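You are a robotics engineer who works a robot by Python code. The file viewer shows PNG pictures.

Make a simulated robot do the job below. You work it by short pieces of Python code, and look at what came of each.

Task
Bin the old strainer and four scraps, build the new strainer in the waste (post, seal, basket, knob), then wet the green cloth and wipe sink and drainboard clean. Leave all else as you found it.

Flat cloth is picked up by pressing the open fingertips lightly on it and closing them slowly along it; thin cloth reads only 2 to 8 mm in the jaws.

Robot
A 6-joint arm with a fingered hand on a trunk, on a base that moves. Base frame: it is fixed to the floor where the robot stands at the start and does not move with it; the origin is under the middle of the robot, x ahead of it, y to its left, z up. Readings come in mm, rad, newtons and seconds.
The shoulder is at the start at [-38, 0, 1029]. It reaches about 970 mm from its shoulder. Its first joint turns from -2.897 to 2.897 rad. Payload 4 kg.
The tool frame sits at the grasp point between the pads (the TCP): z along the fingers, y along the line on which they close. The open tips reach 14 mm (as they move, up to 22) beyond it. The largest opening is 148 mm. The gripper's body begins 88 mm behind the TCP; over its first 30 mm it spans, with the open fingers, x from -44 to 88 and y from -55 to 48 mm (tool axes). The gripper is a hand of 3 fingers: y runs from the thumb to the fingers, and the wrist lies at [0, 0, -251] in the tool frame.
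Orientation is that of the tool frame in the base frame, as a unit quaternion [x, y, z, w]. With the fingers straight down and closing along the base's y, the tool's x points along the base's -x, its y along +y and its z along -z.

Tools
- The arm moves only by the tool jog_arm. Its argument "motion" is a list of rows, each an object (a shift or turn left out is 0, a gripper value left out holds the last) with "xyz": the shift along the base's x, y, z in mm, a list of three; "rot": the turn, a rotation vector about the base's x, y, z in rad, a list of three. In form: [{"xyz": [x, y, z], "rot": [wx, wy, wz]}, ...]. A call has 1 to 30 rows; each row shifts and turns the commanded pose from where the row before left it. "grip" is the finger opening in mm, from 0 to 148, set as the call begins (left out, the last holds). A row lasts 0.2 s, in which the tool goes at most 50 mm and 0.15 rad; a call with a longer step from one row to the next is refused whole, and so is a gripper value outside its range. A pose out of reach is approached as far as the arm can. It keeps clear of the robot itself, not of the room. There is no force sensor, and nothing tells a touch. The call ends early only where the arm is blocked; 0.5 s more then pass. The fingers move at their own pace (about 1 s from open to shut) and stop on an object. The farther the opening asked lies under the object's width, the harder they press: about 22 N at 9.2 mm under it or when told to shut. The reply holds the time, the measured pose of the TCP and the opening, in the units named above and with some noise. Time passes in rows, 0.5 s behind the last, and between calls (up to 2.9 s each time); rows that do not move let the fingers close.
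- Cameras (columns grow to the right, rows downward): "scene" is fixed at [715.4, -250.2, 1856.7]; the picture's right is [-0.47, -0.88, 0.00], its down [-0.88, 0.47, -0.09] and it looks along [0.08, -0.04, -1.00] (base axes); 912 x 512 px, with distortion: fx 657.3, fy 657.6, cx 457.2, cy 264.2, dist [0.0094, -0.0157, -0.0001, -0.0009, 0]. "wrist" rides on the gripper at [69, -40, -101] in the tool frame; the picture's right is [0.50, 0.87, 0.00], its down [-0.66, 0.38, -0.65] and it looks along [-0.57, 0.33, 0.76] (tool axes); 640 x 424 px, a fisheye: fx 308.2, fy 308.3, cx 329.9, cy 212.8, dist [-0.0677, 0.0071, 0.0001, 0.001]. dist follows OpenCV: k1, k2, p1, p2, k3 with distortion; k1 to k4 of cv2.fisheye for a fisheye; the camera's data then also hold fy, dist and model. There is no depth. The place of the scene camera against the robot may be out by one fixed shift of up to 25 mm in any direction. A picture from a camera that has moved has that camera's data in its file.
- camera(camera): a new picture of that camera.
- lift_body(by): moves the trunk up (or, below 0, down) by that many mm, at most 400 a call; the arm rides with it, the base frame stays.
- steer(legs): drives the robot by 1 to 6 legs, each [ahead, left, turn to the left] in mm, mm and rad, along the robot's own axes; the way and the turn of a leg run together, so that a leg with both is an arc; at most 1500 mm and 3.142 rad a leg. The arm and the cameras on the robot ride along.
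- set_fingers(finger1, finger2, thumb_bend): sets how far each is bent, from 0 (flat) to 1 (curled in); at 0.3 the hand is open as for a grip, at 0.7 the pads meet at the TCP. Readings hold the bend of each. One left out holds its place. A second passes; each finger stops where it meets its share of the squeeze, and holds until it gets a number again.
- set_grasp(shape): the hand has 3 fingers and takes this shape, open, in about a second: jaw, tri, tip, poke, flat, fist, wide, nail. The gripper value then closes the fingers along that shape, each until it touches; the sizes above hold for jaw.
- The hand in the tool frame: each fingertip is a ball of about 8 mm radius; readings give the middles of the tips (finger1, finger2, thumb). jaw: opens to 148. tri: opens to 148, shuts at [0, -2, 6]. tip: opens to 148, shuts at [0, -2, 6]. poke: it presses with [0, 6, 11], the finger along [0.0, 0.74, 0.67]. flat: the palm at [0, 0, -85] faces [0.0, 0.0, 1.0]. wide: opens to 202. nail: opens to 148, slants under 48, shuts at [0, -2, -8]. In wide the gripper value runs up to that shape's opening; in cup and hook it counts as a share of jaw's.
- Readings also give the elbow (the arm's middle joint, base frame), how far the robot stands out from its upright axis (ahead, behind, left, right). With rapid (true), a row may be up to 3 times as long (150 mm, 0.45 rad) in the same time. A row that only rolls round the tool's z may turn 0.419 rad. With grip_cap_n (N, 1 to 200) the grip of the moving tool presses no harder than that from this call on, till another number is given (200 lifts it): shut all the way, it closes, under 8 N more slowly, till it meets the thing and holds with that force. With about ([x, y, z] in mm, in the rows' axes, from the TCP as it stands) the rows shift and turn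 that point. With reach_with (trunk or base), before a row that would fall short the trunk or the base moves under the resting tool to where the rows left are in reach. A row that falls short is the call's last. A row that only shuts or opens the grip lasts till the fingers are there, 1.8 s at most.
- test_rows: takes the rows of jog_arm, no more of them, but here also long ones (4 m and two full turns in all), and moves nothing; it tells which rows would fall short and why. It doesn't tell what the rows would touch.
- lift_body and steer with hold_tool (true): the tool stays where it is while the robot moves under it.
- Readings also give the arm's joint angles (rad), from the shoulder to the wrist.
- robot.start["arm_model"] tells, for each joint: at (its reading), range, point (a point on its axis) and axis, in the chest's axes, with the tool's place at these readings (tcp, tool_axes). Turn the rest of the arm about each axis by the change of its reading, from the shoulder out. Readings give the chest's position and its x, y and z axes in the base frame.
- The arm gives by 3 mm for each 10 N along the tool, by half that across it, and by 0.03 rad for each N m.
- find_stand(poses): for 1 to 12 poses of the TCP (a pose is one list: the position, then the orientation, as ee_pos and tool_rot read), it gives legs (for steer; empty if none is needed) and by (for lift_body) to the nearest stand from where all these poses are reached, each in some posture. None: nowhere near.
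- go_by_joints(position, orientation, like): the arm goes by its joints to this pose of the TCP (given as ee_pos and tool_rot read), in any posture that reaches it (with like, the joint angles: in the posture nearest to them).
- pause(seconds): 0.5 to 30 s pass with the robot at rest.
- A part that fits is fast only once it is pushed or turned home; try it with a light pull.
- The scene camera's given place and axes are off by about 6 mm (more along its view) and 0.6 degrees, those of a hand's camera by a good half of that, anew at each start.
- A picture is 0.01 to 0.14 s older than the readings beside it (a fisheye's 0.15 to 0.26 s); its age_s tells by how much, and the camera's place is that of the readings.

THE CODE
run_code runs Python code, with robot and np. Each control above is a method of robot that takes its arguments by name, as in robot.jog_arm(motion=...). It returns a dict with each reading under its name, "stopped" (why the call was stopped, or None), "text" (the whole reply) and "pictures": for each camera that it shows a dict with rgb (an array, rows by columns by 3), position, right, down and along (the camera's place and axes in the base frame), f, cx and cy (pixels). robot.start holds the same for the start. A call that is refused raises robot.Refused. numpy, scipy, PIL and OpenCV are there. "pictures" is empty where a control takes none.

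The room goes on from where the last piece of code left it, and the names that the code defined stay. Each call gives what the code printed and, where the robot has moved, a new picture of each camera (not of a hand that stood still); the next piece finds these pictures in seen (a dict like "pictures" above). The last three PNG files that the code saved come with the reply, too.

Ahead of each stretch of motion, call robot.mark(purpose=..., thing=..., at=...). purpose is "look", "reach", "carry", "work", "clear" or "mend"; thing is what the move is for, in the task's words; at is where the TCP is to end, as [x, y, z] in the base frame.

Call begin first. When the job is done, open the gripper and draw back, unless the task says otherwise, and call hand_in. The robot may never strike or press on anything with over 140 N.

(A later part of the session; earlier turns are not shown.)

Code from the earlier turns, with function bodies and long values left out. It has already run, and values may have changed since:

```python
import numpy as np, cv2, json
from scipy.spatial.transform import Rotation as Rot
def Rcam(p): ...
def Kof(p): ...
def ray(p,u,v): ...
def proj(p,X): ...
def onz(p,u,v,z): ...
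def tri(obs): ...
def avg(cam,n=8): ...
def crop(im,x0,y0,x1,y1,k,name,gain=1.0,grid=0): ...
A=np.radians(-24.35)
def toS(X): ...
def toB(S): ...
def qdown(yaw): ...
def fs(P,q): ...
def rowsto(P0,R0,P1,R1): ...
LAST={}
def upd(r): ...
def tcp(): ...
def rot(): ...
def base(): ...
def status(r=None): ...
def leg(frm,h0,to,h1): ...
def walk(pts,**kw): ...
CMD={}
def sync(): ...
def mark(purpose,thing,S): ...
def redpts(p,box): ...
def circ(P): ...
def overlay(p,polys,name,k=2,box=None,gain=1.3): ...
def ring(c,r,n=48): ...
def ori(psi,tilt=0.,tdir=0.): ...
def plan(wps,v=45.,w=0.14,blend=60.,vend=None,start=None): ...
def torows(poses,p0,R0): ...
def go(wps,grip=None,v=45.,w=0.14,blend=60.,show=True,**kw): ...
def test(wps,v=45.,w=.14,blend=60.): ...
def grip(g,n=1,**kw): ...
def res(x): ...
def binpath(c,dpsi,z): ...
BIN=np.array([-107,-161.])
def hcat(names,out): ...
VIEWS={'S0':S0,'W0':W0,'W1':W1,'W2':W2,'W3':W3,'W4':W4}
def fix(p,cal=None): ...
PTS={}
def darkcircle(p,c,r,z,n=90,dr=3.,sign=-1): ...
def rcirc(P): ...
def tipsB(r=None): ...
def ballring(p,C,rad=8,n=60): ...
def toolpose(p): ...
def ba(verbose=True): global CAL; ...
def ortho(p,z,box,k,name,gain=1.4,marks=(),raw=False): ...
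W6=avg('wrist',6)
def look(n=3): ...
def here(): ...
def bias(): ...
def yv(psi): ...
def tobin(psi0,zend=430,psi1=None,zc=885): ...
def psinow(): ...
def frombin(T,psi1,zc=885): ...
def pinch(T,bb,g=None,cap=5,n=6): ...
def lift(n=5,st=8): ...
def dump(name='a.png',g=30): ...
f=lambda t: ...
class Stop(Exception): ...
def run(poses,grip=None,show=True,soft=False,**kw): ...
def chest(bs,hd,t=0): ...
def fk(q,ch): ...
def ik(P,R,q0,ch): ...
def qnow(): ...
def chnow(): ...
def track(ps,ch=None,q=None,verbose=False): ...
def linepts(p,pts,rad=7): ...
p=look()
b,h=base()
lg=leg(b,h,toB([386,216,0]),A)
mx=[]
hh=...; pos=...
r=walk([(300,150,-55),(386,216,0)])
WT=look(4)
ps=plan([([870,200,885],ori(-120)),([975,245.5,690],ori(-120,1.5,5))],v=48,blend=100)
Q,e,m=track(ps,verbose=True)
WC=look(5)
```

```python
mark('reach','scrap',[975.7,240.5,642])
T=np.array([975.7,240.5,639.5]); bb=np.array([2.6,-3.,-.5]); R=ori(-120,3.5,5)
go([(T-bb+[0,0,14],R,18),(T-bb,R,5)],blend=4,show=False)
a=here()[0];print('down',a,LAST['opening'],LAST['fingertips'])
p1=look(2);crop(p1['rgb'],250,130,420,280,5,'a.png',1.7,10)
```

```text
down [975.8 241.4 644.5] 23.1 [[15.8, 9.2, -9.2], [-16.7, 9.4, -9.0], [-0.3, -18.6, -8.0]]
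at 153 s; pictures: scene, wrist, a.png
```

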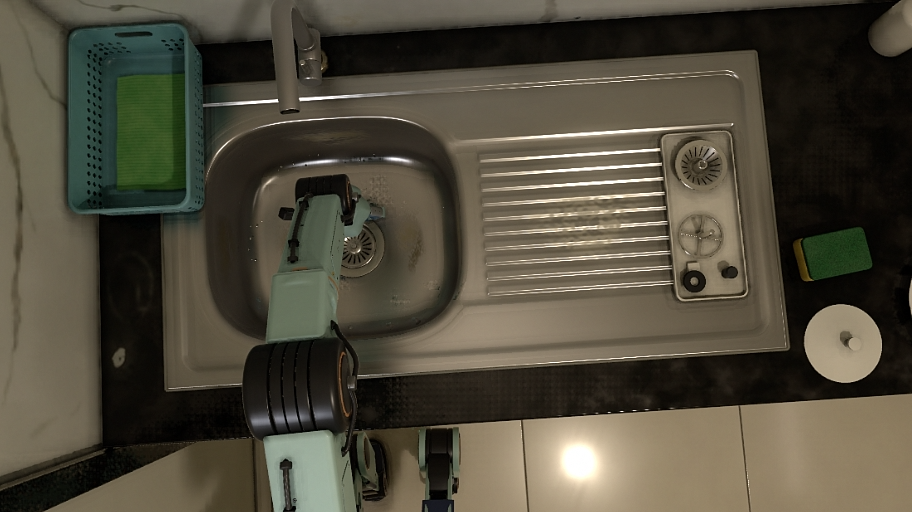

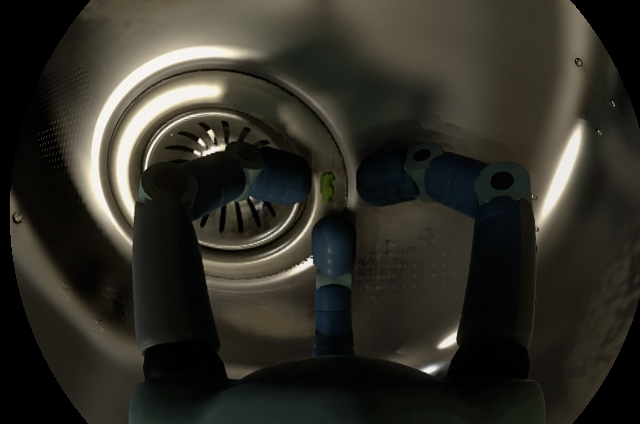

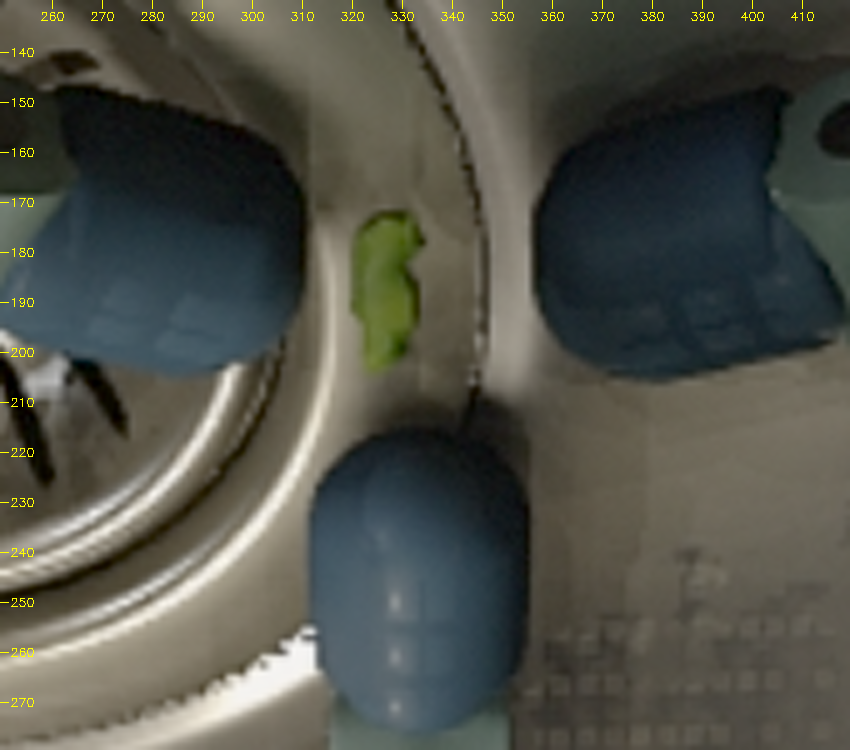

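```python
p=toS(CMD['p'])
run([(toB(p+[-1.5,0,1]),CMD['R'])]*11,grip=0,grip_cap_n=7,show=False); print(LAST['opening'],LAST['fingertips'],here()[0])
p1=look(2);crop(p1['rgb'],250,130,420,280,5,'a.png',1.7,10)
mark('carry','scrap',[-95,-151,430])
lift()
p=look();crop(p['rgb'],250,100,420,280,5,'b.png',1.7,10)
```

```text
8.6 [[10.3, 5.3, -9.5], [-8.0, 4.6, -9.9], [0.0, -10.6, -8.9]] [974.3 240.9 642.6]
lifted 7.5 [[11.4, 4.9, -9.3], [-7.6, 4.4, -9.3], [0.0, -10.6, -8.9]]
at 156 s; pictures: scene, wrist, a.png, b.png
```

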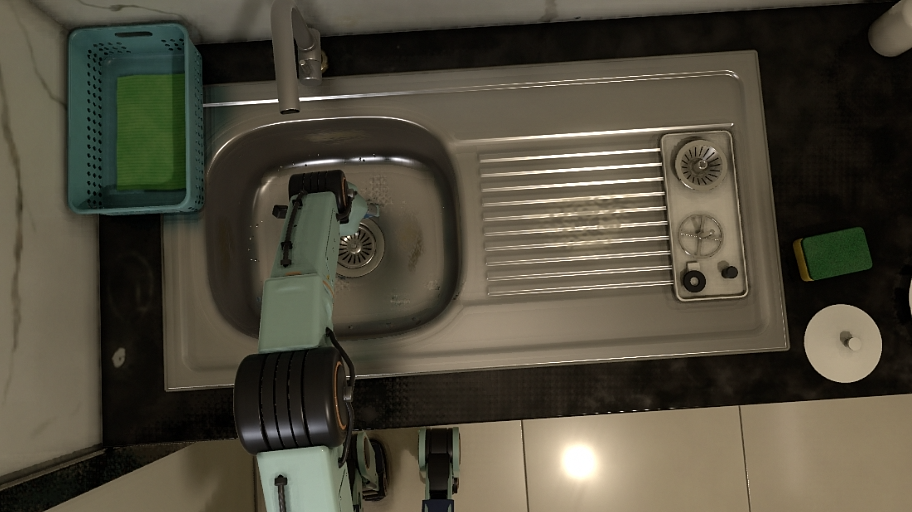

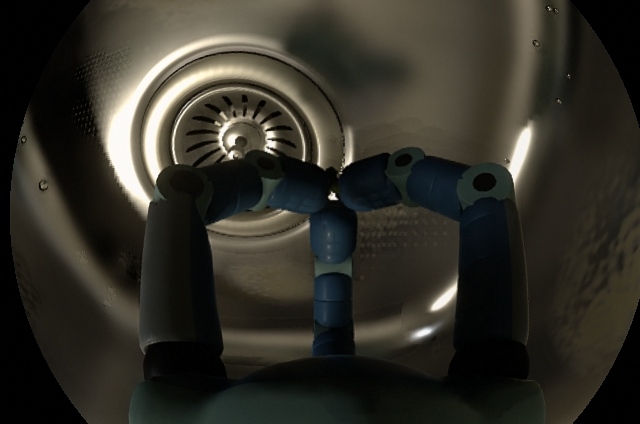

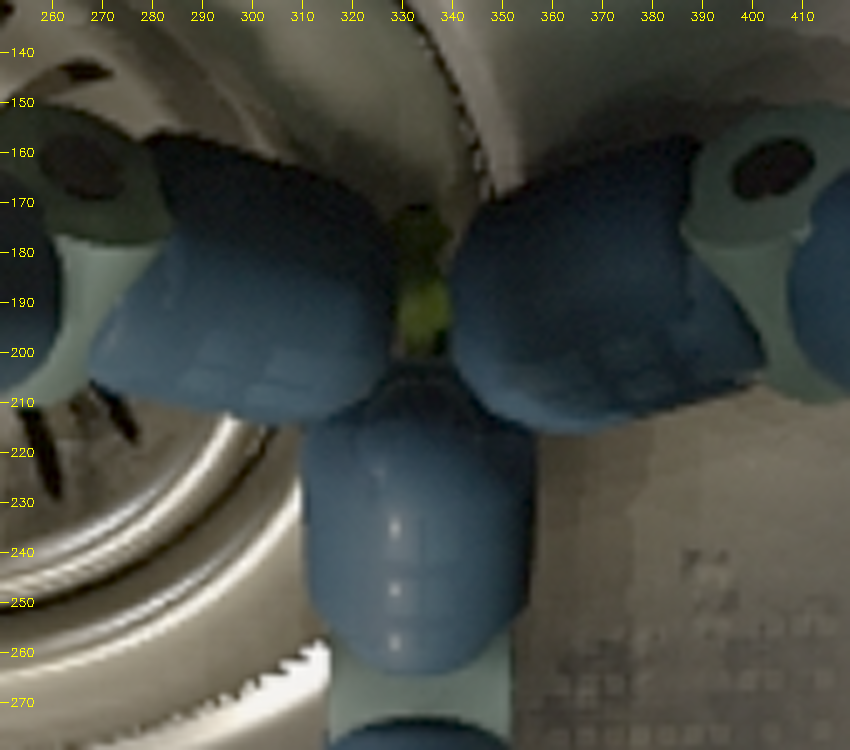

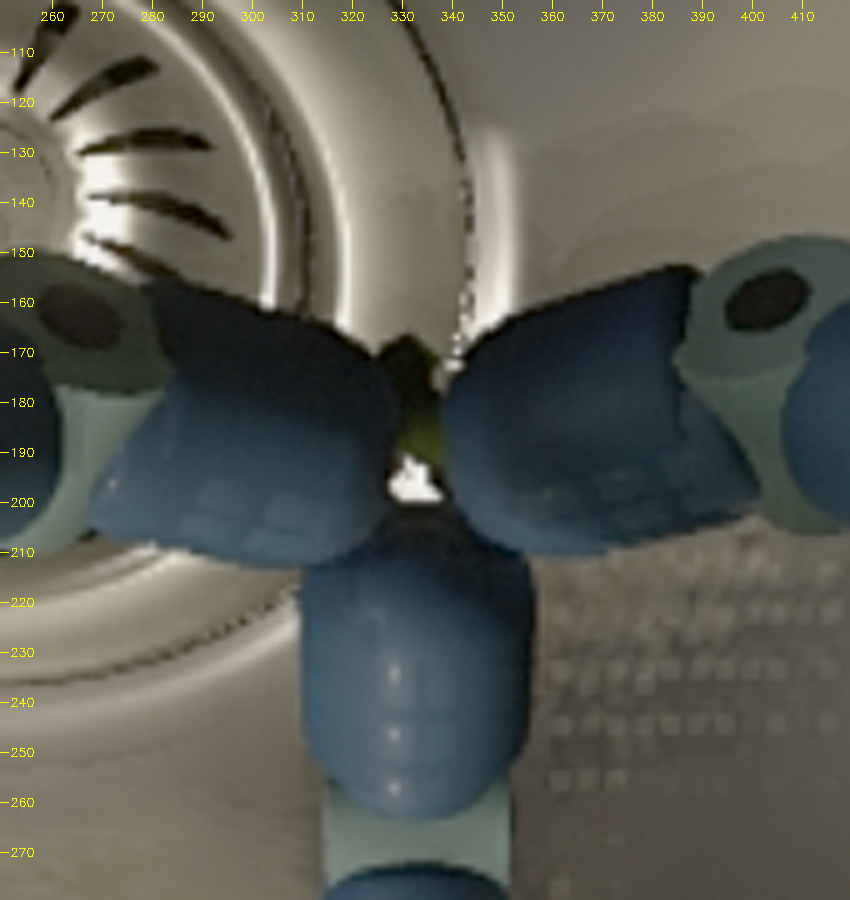

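```python
def dump(name='a.png',g=30,psi1=-150,zend=430,thing='scrap',minopen=2):
    ps=plan(tobin(psinow(),psi1=psi1,zend=zend),v=49.8,blend=130)
    Q,e,m=track(ps,verbose=True)
    if e>1 or m.min()<.1: raise Stop()
    r=run(ps,show=False); print('at bin',len(ps),toS(tcp()),r['opening'])
    if np.hypot(*(toS(tcp())[:2]-BIN))>40: raise Stop()
    p=look(2); crop(p['rgb'],280,150,390,240,6,'b.png',1.9,10)
    if r['opening']<minopen: raise Stop()
    mark('clear',thing,toS(CMD['p']))
    grip(g,grip_cap_n=20)
    p=look(); crop(p['rgb'],250,0,410,230,4,name,1.6,10)
dump(psi1=-170,g=30)
```

```text
rows 31 err 0.0 margin [0.5, 0.27, 0.15, 2.13, 1.11, 1.5] maxstep [0.15, 0.14, 0.22, 0.09, 0.08, 0.16] end [2.36, 1.79, 0.96, 0.26, 0.54, -1.2]
at bin 31 [ -93.8 -151.4  429.1] 7.0
open 28.5 [[19.5, 11.2, -8.5], [-20.8, 11.8, -8.6], [0.2, -23.0, -7.5]] [0.67, 0.67, 0.56] None
at 165 s; pictures: scene, wrist, b.png, a.png
```

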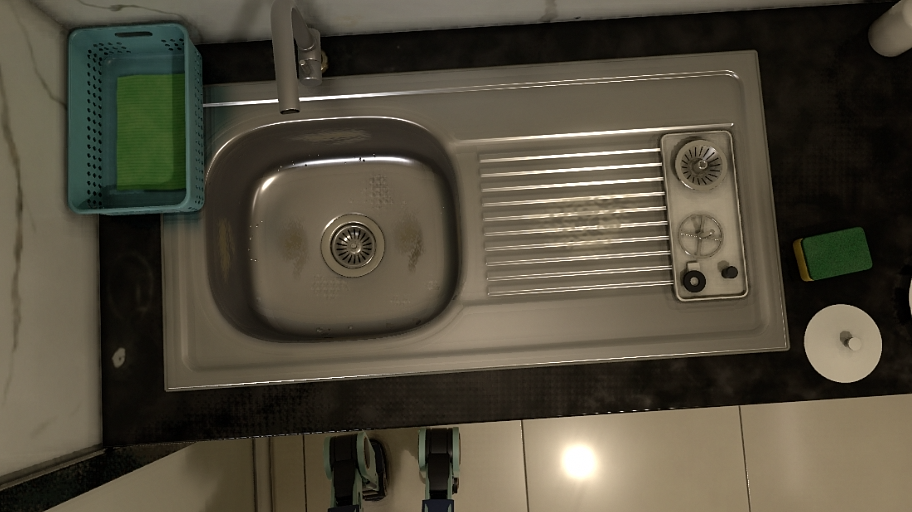

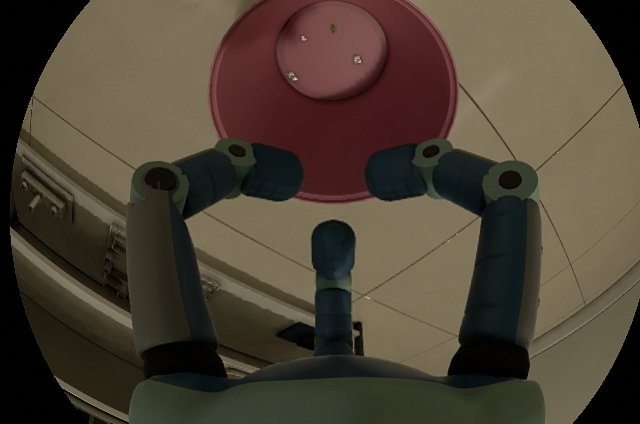

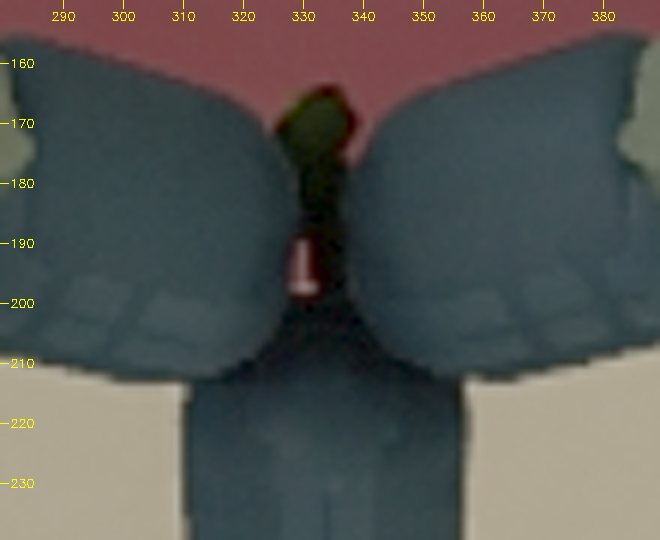

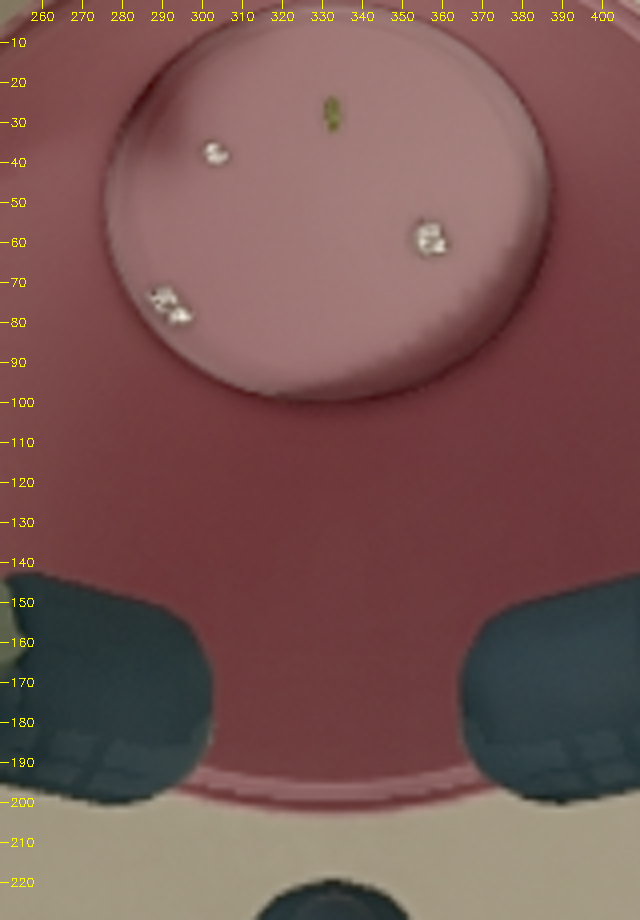

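```python
def zonaxis(p,u,v,c):
    F=fix(p); d=toS(ray(F,u,v)); o=toS(F['position']); t=np.dot(np.array(c[:2])-o[:2],d[:2])/np.dot(d[:2],d[:2]); X=o+t*d
    return X[2],np.linalg.norm(X[:2]-c[:2])
c=PTS['flange']
print('top',zonaxis(W6,280.5,236.7,c),'base',zonaxis(W6,283.3,220.5,c),'dome',zonaxis(W6,284.5,217,c))
mark('reach','old strainer',[925,240.5,640])
r=upd(robot.set_grasp(shape='jaw')); 
T=np.array([925,240.5,690])
ps=plan(frombin(T,-75),v=49.8,w=.148,blend=130); Q,e,m=track(ps,verbose=True)
run(ps,grip=24,grip_cap_n=200)
WD=look(5); VIEWS['WD']=WD; print(here()[0],bias(),LAST['fingertips'])
crop(WD['rgb'],200,50,460,290,5,'a.png',1.5,10)
```

```text
top (np.float64(635.7453869268381), np.float64(0.4806120116862057)) base (np.float64(618.8272191084367), np.float64(0.4060658365798207)) dome (np.float64(614.8052004468316), np.float64(0.04179178347537469))
rows 30 err 0.0 margin [0.52, 0.36, 0.15, 2.13, 1.2, 1.31] maxstep [0.15, 0.13, 0.22, 0.09, 0.08, 0.13] end [-0.04, 0.82, 1.49, -0.01, 0.65, -0.21]
t 172.8 stop None tcpS [927.8 240.1 689.5] psi -74.9 zaxis [   -1.     3. -1000.] open 23.2 baseS [390.6 217.1] h 0.2 q [-0.035, 0.829, 0.0, 1.475, -0.007, 0.651, -0.222]
   err [ 2.8 -0.4 -0.5] rows 30
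[928.4 239.2 687.3] [ 3.4 -1.3 -2.7] [[17.8, 10.1, 6.4], [-16.4, 10.1, 5.8], [-0.9, -19.4, 5.7]]
at 173 s; pictures: scene, wrist, a.png
```

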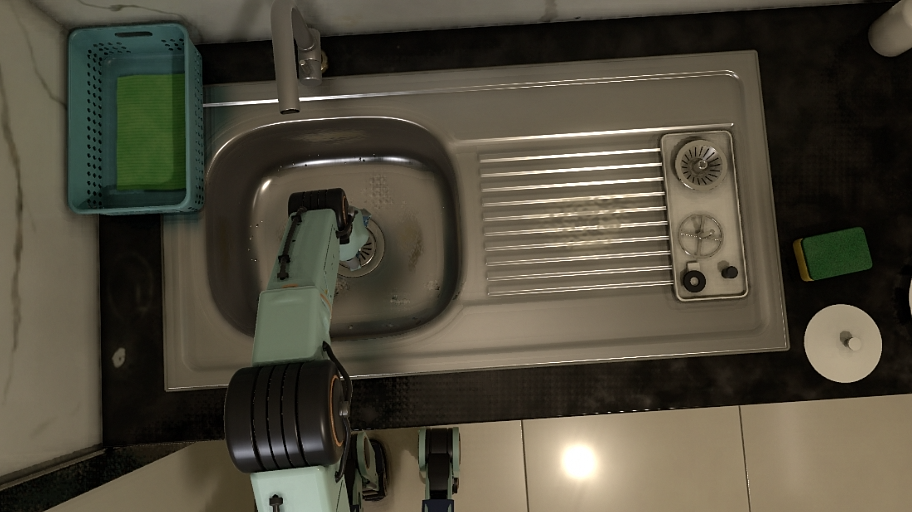

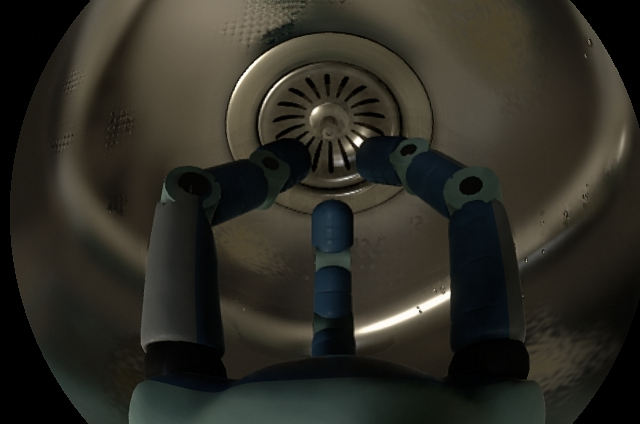

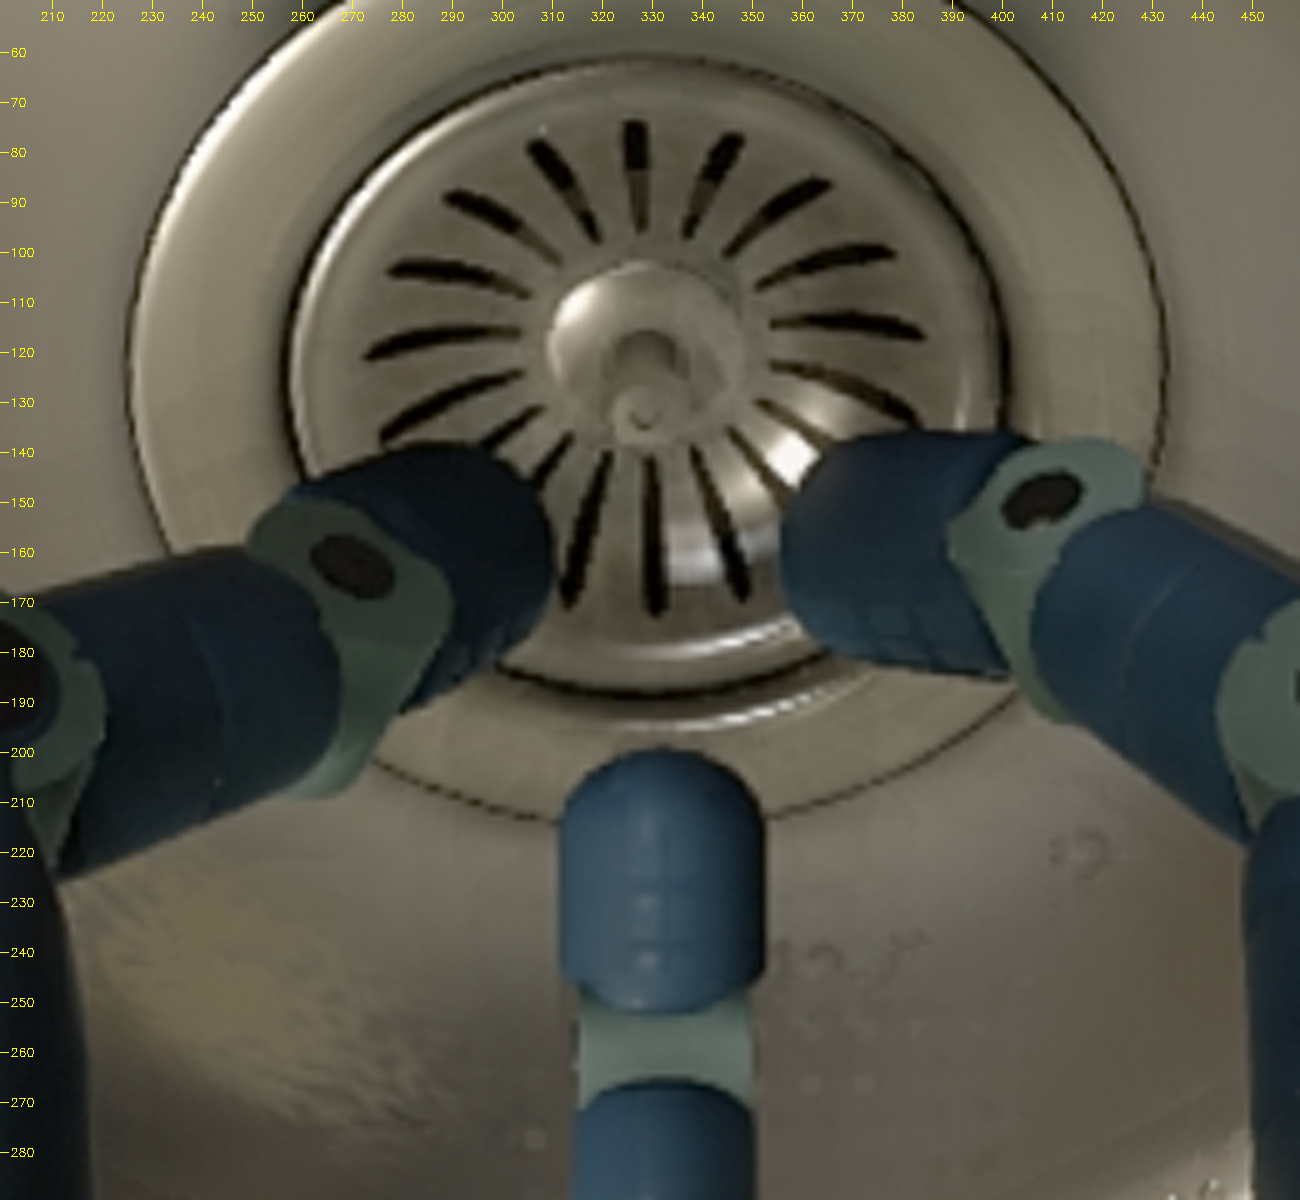

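```python
def flangepx(p,c=(925,240.5),z=641,r=57.5):
    F=fix(p)
    px=darkcircle(p,c,r,z,n=180,dr=5); P=toS([onz(F,*q,z) for q in px]); cc,rr,sd=rcirc(P)
    px=darkcircle(p,cc,rr,z,n=180,dr=1.8); P=toS([onz(F,*q,z) for q in px]); cc,rr,sd=rcirc(P)
    return px[np.abs(np.hypot(*(P[:,:2]-cc).T)-rr)<.45]
for n in ('W4','W5','W6','W7','W8','W9','WD'):
    p=VIEWS[n]; px=flangepx(p); out=[]
    for z in (636,640,644):
        cc,rr,sd=rcirc(toS([onz(fix(p),*q,z) for q in px])); out.append('%d: (%.1f,%.1f) r%.2f'%(z,*cc,rr))
    print(n,len(px),'camz %.0f'%p['position'][2],out,'sd %.2f'%sd)
```

```text
W4 71 camz 1006 ['636: (927.4,241.6) r59.82', '640: (925.0,240.8) r59.17', '644: (922.7,240.0) r58.53'] sd 0.13
W5 137 camz 831 ['636: (924.6,240.6) r60.01', '640: (923.6,240.6) r58.79', '644: (922.5,240.7) r57.57'] sd 0.10
W6 77 camz 784 ['636: (924.7,238.3) r59.67', '640: (922.9,242.1) r58.08', '644: (921.1,245.9) r56.49'] sd 0.23
W7 120 camz 803 ['636: (924.7,242.0) r57.65', '640: (923.7,240.9) r56.28', '644: (922.8,239.8) r54.90'] sd 0.09
W8 98 camz 794 ['636: (927.6,241.0) r58.03', '640: (927.3,240.7) r56.57', '644: (927.1,240.4) r55.11'] sd 0.09
W9 113 camz 778 ['636: (924.1,242.1) r61.25', '640: (924.2,241.3) r59.49', '644: (924.2,240.4) r57.79'] sd 0.10
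WD 127 camz 788 ['636: (925.9,239.0) r58.92', '640: (924.6,240.4) r57.39', '644: (923.2,241.7) r55.86'] sd 0.22
at 173 s; pictures: none, as the robot has not moved
```

```python
RF=58.0
def drain(p,c=(925,240.5),z=641):
    px=flangepx(p,c,z); F=fix(p); o=toS(F['position'])
    cc,rr,sd=rcirc(toS([onz(F,*q,z) for q in px])); X=o+(np.r_[cc,z]-o)*RF/rr
    return X,len(px),sd
def cmdframe(X,p): return X-toS(toolpose(p)[0])+toS(CMD['p'])
WD=look(5); X,n,sd=drain(WD); DR=cmdframe(X,WD); print(X,n,sd,'cmd frame',DR,'tool',toS(toolpose(WD)[0]))
T=DR+[0,0,-4.5]
go([(T+[0,0,12],None,20),(T,None,5)],blend=4,grip=20)
print(here()[0],LAST['fingertips'])
p1=look(2);crop(p1['rgb'],230,100,440,280,5,'a.png',1.7,10)
```

```text
[925.1 239.8 638.4] 128 0.2243452659975286 cmd frame [921.7 241.1 641.1] tool [928.4 239.2 687.3]
t 174.4 stop None tcpS [922.8 240.3 640. ] psi -75.0 zaxis [    6.     4. -1000.] open 20.4 baseS [390.6 217.1] h 0.2 q [-0.033, 0.927, 0.0, 1.449, -0.007, 0.576, -0.22]
   err [ 1.1 -0.9  3.4] rows 6
[924.5 238.5 638.6] [[13.5, 8.2, 5.6], [-13.8, 7.1, 4.8], [-0.4, -16.9, 5.4]]
at 174 s; pictures: scene, wrist, a.png
```

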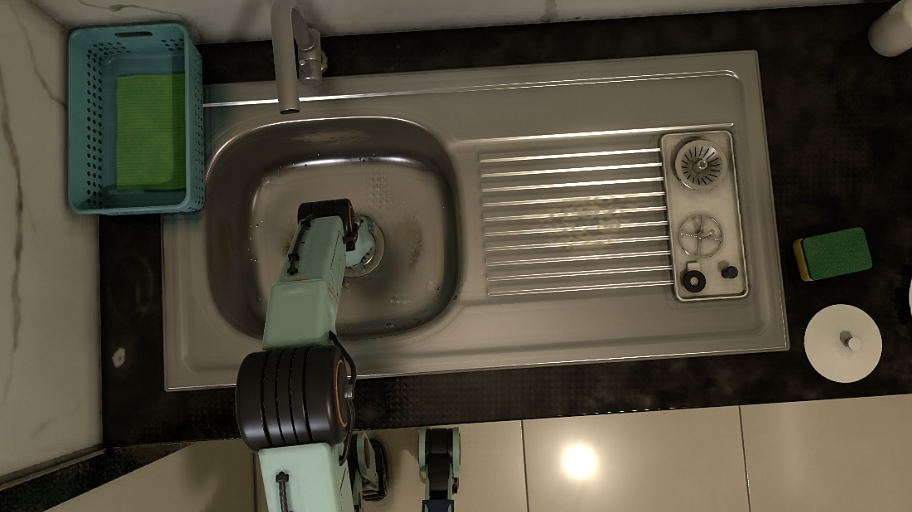

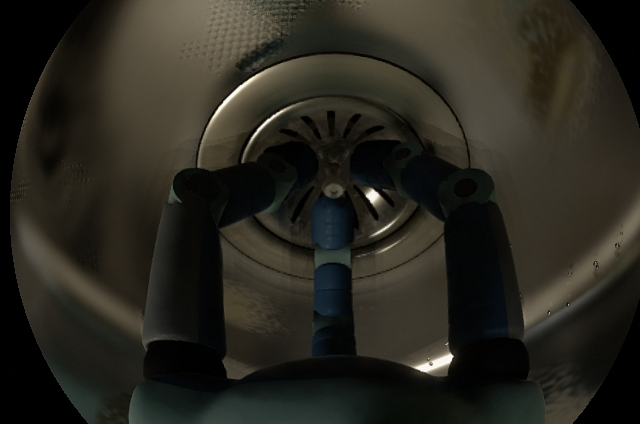

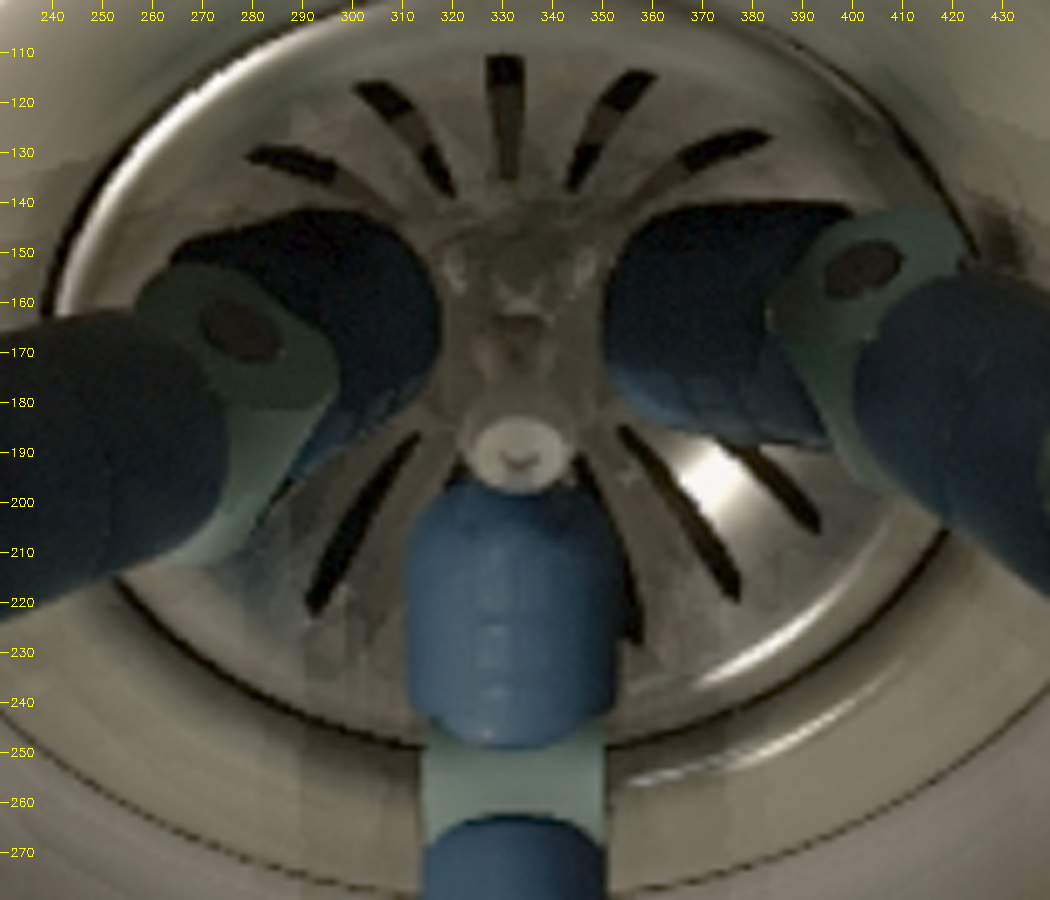

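```python
p=toS(CMD['p'])
run([(toB(p+[0,0,1.5]),CMD['R'])]*4,grip=0,grip_cap_n=15,show=False); print(LAST['opening'],LAST['fingertips'],here()[0])
mark('carry','old strainer',[-95,-151,400])
p=toS(CMD['p'])
run([(toB(p+[0,0,z]),CMD['R']) for z in (5,12,22,35,52,70,80)]); print(LAST['opening'],LAST['fingertips'])
p1=look(2);crop(p1['rgb'],180,20,490,300,4,'a.png',1.5,10)
```

```text
9.3 [[8.5, 3.3, 5.2], [-11.7, 7.4, 5.6], [0.0, -11.1, 4.7]] [924.4 238.8 638.9]
t 177.5 stop None tcpS [921.3 240.5 718.1] psi -75.0 zaxis [    1.     2. -1000.] open 8.7 baseS [390.7 217.1] h 0.2 q [-0.035, 0.763, 0.0, 1.513, -0.007, 0.675, -0.222]
   err [-0.5 -0.6  0. ] rows 7
8.7 [[5.6, 5.4, 3.8], [-6.4, 3.5, 3.6], [0.5, -10.0, 4.9]]
at 178 s; pictures: scene, wrist, a.png
```

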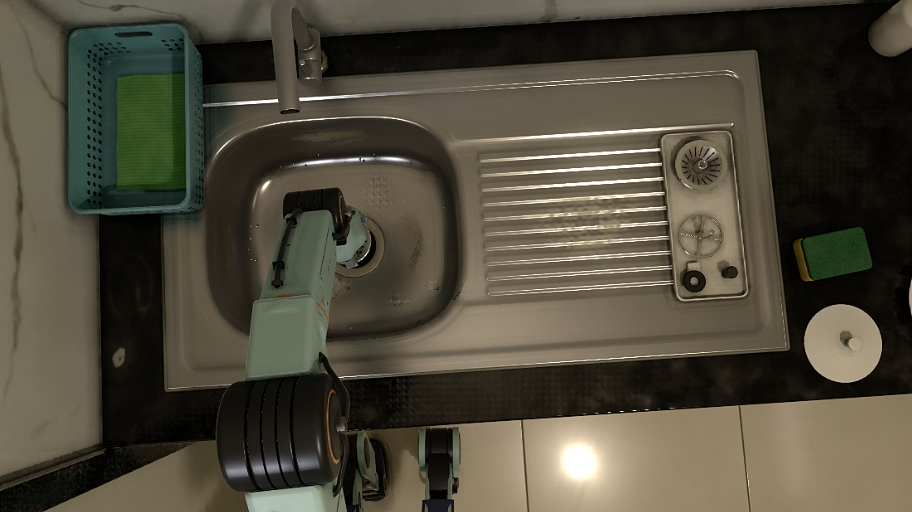

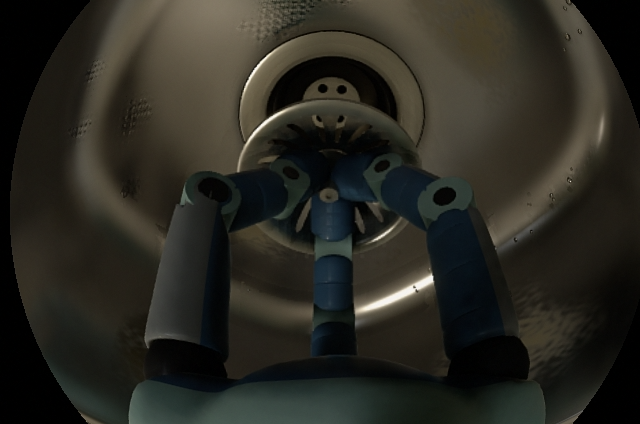

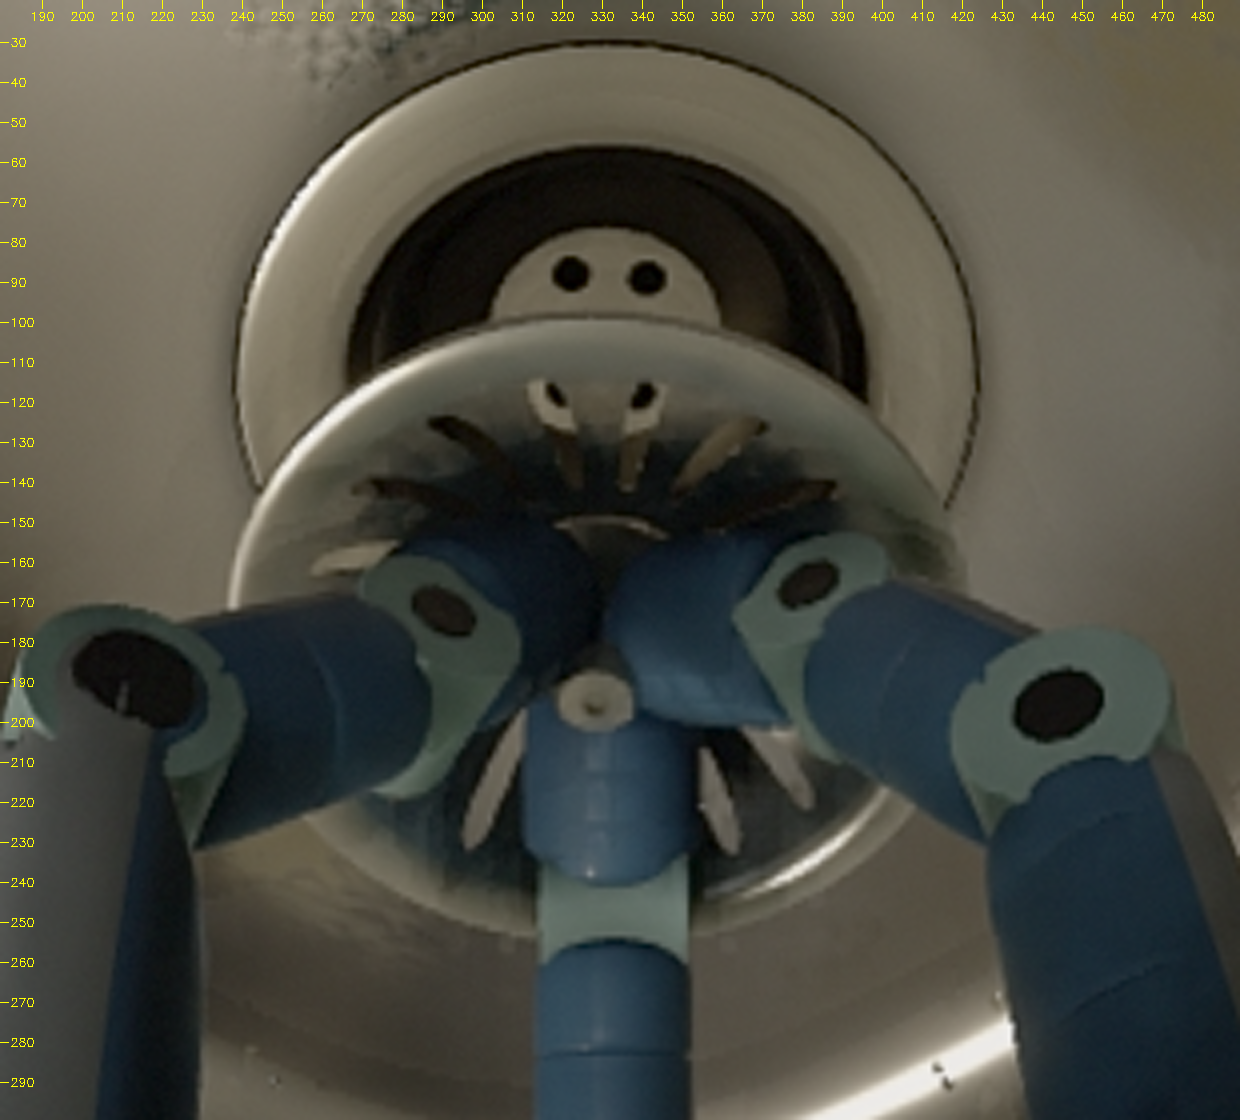

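```python
WE=look(6); VIEWS['WE']=WE
ps=plan(tobin(psinow(),psi1=-150,zend=400,zc=915),v=49.8,blend=130)
Q,e,m=track(ps,verbose=True); print([toS(q[0]).round().tolist() for q in ps[:8]])
if e>1 or m.min()<.08: raise Stop()
r=run(ps)
if np.hypot(*(toS(tcp())[:2]-BIN))>40 or r['opening']<4: raise Stop()
mark('clear','old strainer',toS(CMD['p']))
grip(36,grip_cap_n=200)
p=look(); crop(p['rgb'],240,0,420,230,4,'a.png',1.6,10)
S2=avg('scene',10); crop(S2['rgb'],310,200,395,290,10,'b.png',1.7,10)
crop(S2['rgb'],655,120,760,310,7,'c.png',1.1,10)
```

```text
rows 30 err 0.0 margin [0.51, 0.17, 0.17, 2.15, 1.12, 1.06] maxstep [0.15, 0.15, 0.25, 0.08, 0.1, 0.14] end [2.36, 1.89, 0.83, 0.25, 0.57, -1.53]
[[916.0, 235.0, 744.0], [905.0, 223.0, 791.0], [894.0, 210.0, 837.0], [873.0, 192.0, 878.0], [841.0, 166.0, 905.0], [802.0, 138.0, 915.0], [762.0, 109.0, 915.0], [721.0, 80.0, 915.0]]
t 184.0 stop None tcpS [ -93.2 -152.1  399.9] psi -149.9 zaxis [    1.    -2. -1000.] open 8.6 baseS [390.7 217.1] h 0.2 q [2.353, 1.887, 0.0, 0.836, 0.253, 0.565, -1.529]
   err [ 1.8 -1.1 -0.1] rows 30
open 36.4 [[22.9, 13.2, 5.6], [-22.4, 13.5, 6.2], [-0.1, -25.8, 5.8]] [0.6, 0.6, 0.6] None
at 186 s; pictures: scene, wrist, a.png, b.png, c.png
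```

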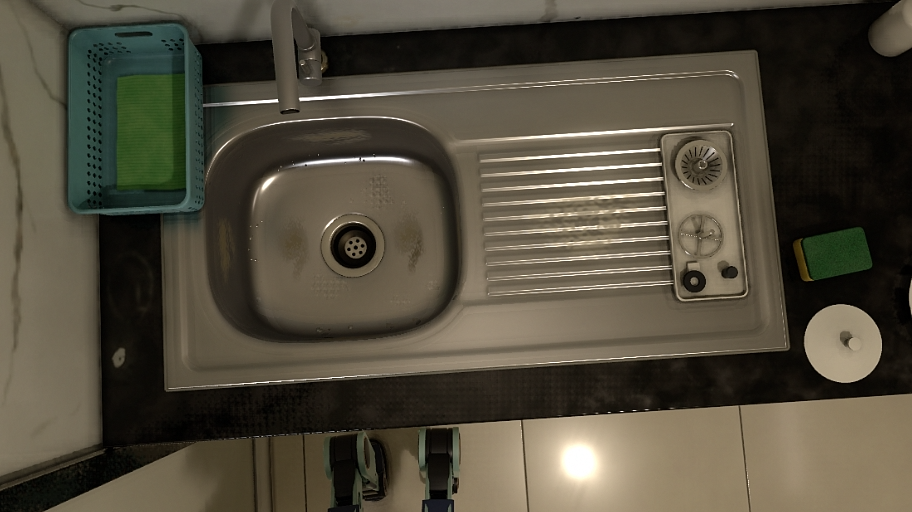

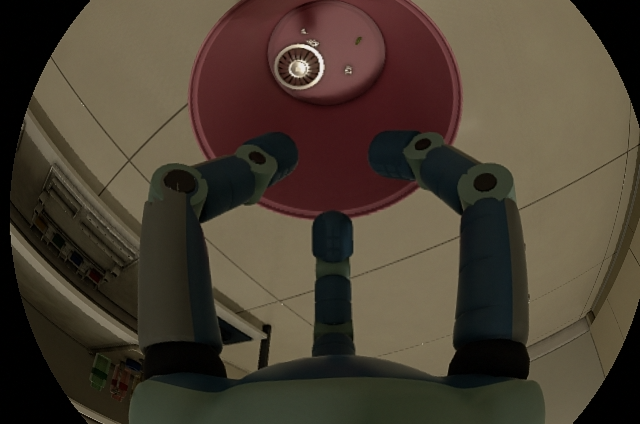

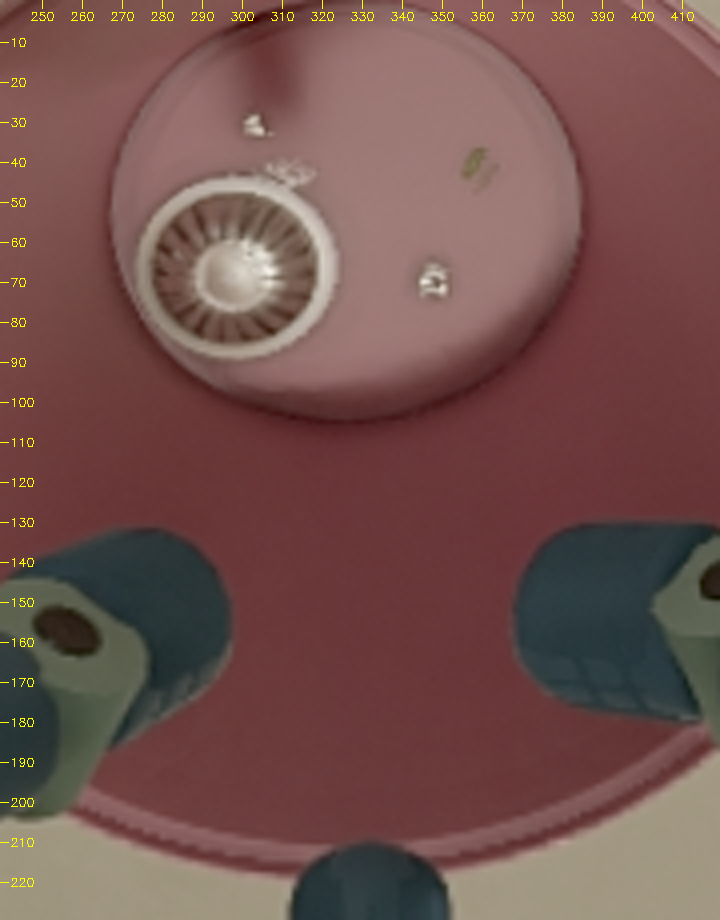

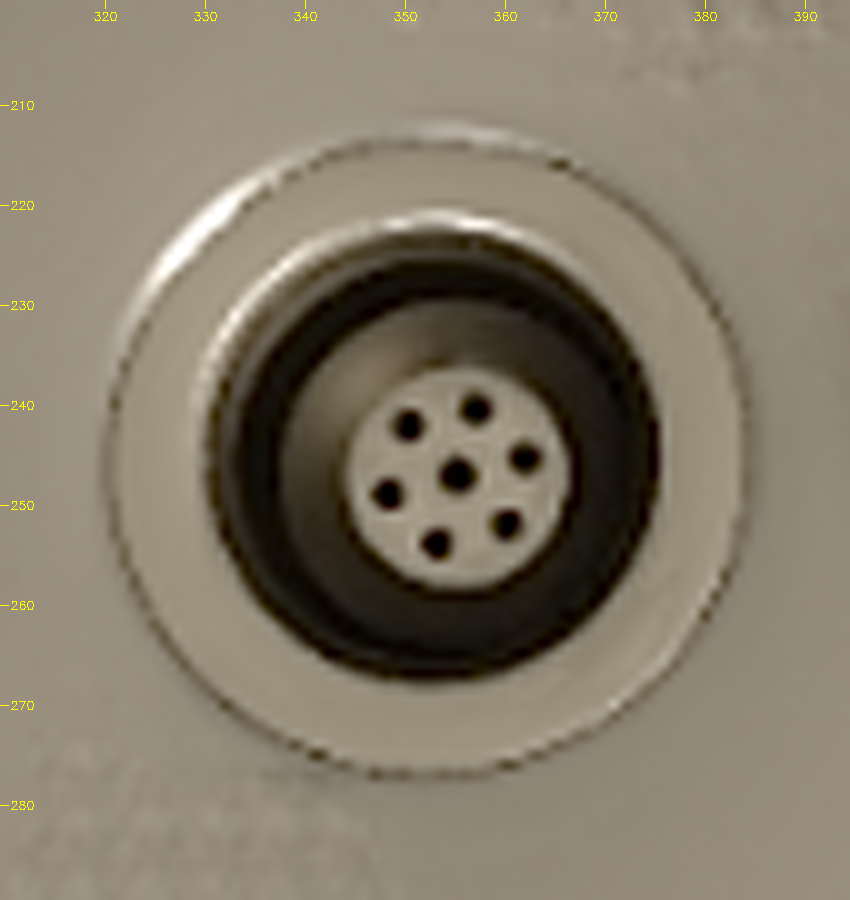

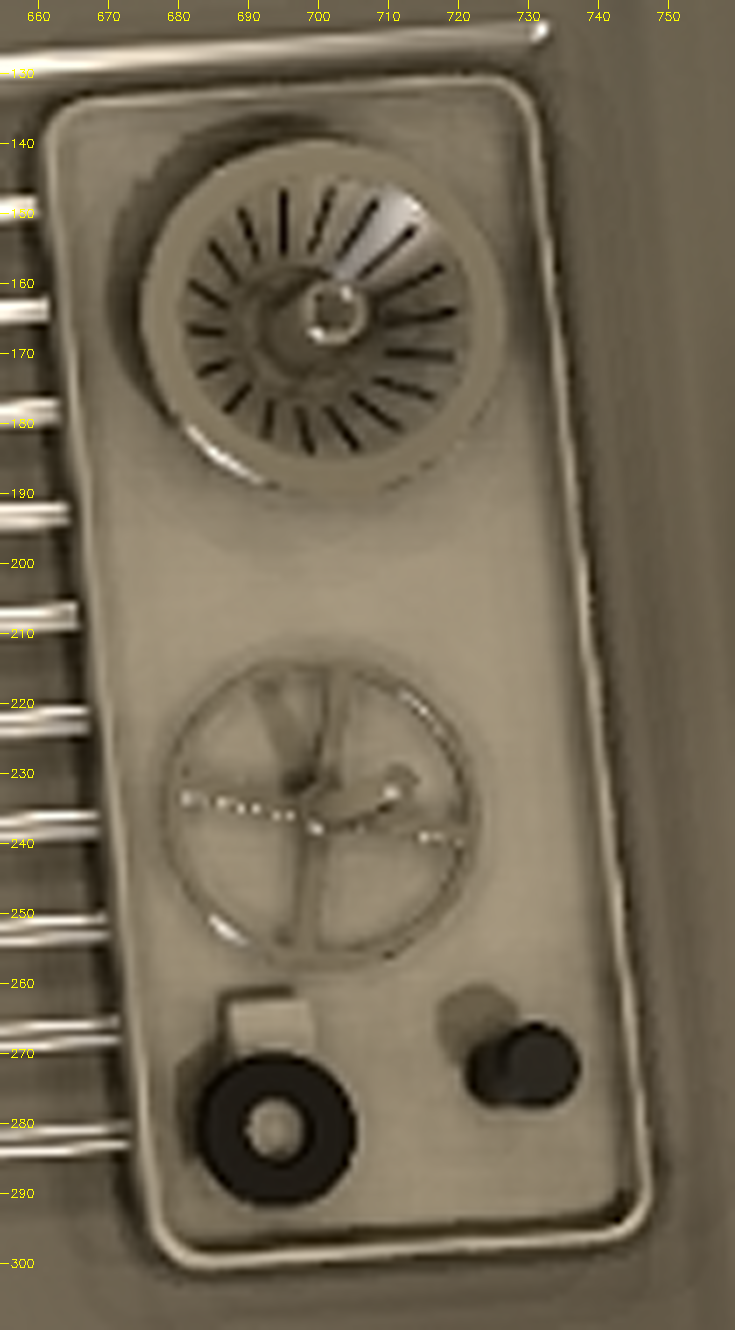

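```python
mark('reach','post',[878,-324,945])
psi0=psinow(); f=lambda t: ori(psi0+(-45-psi0)*t)
ps=plan([([130,-165,660],f(.25)),([490,-100,945],f(.7)),([850,-57,945],f(1))],v=49.5,w=.148,blend=130); Q,e,m=track(ps,verbose=True)
run(ps,grip=40)
r=walk([(402,-50,0)])
```

```text
rows 25 err 0.0 margin [0.53, 0.27, 0.21, 2.24, 0.89, 0.92] maxstep [0.12, 0.15, 0.24, 0.08, 0.09, 0.1] end [0.54, 0.44, 1.43, 0.11, 1.12, -1.36]
t 191.4 stop None tcpS [852.6 -58.  943.8] psi -44.9 zaxis [    1.    -4. -1000.] open 39.4 baseS [390.6 217.1] h 0.2 q [0.539, 0.447, 0.0, 1.417, 0.105, 1.117, -1.361]
   err [ 2.6 -1.  -1.2] rows 25
t 194.2 stop None tcpS [ 862.8 -327.9  944.2] psi -45.1 zaxis [    6.    -1. -1000.] open 39.4 baseS [399.3 -50.4] h 0.1 q [0.541, 0.445, 0.0, 1.421, 0.106, 1.112, -1.363]
at 194 s; pictures: scene, wrist
```

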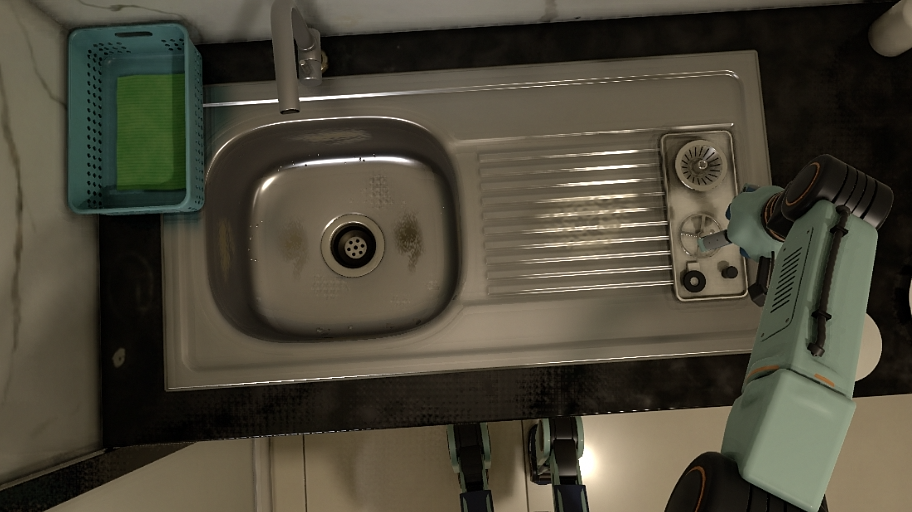

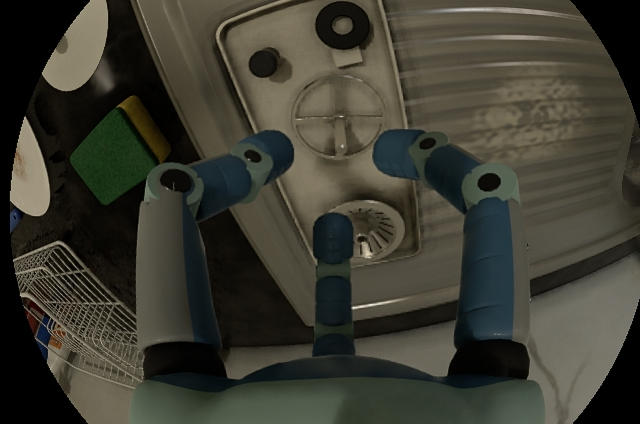

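```python
WF=look(10); VIEWS['WF']=WF
crop(WF['rgb'],235,0,400,170,7,'a.png',1.2,10)
crop(WF['rgb'],310,185,420,275,10,'b.png',1.2,10)
crop(WT['rgb'],0,0,640,424,2,'c.png',1.2,20)
```

```text
at 194 s; pictures: a.png, b.png, c.png
```

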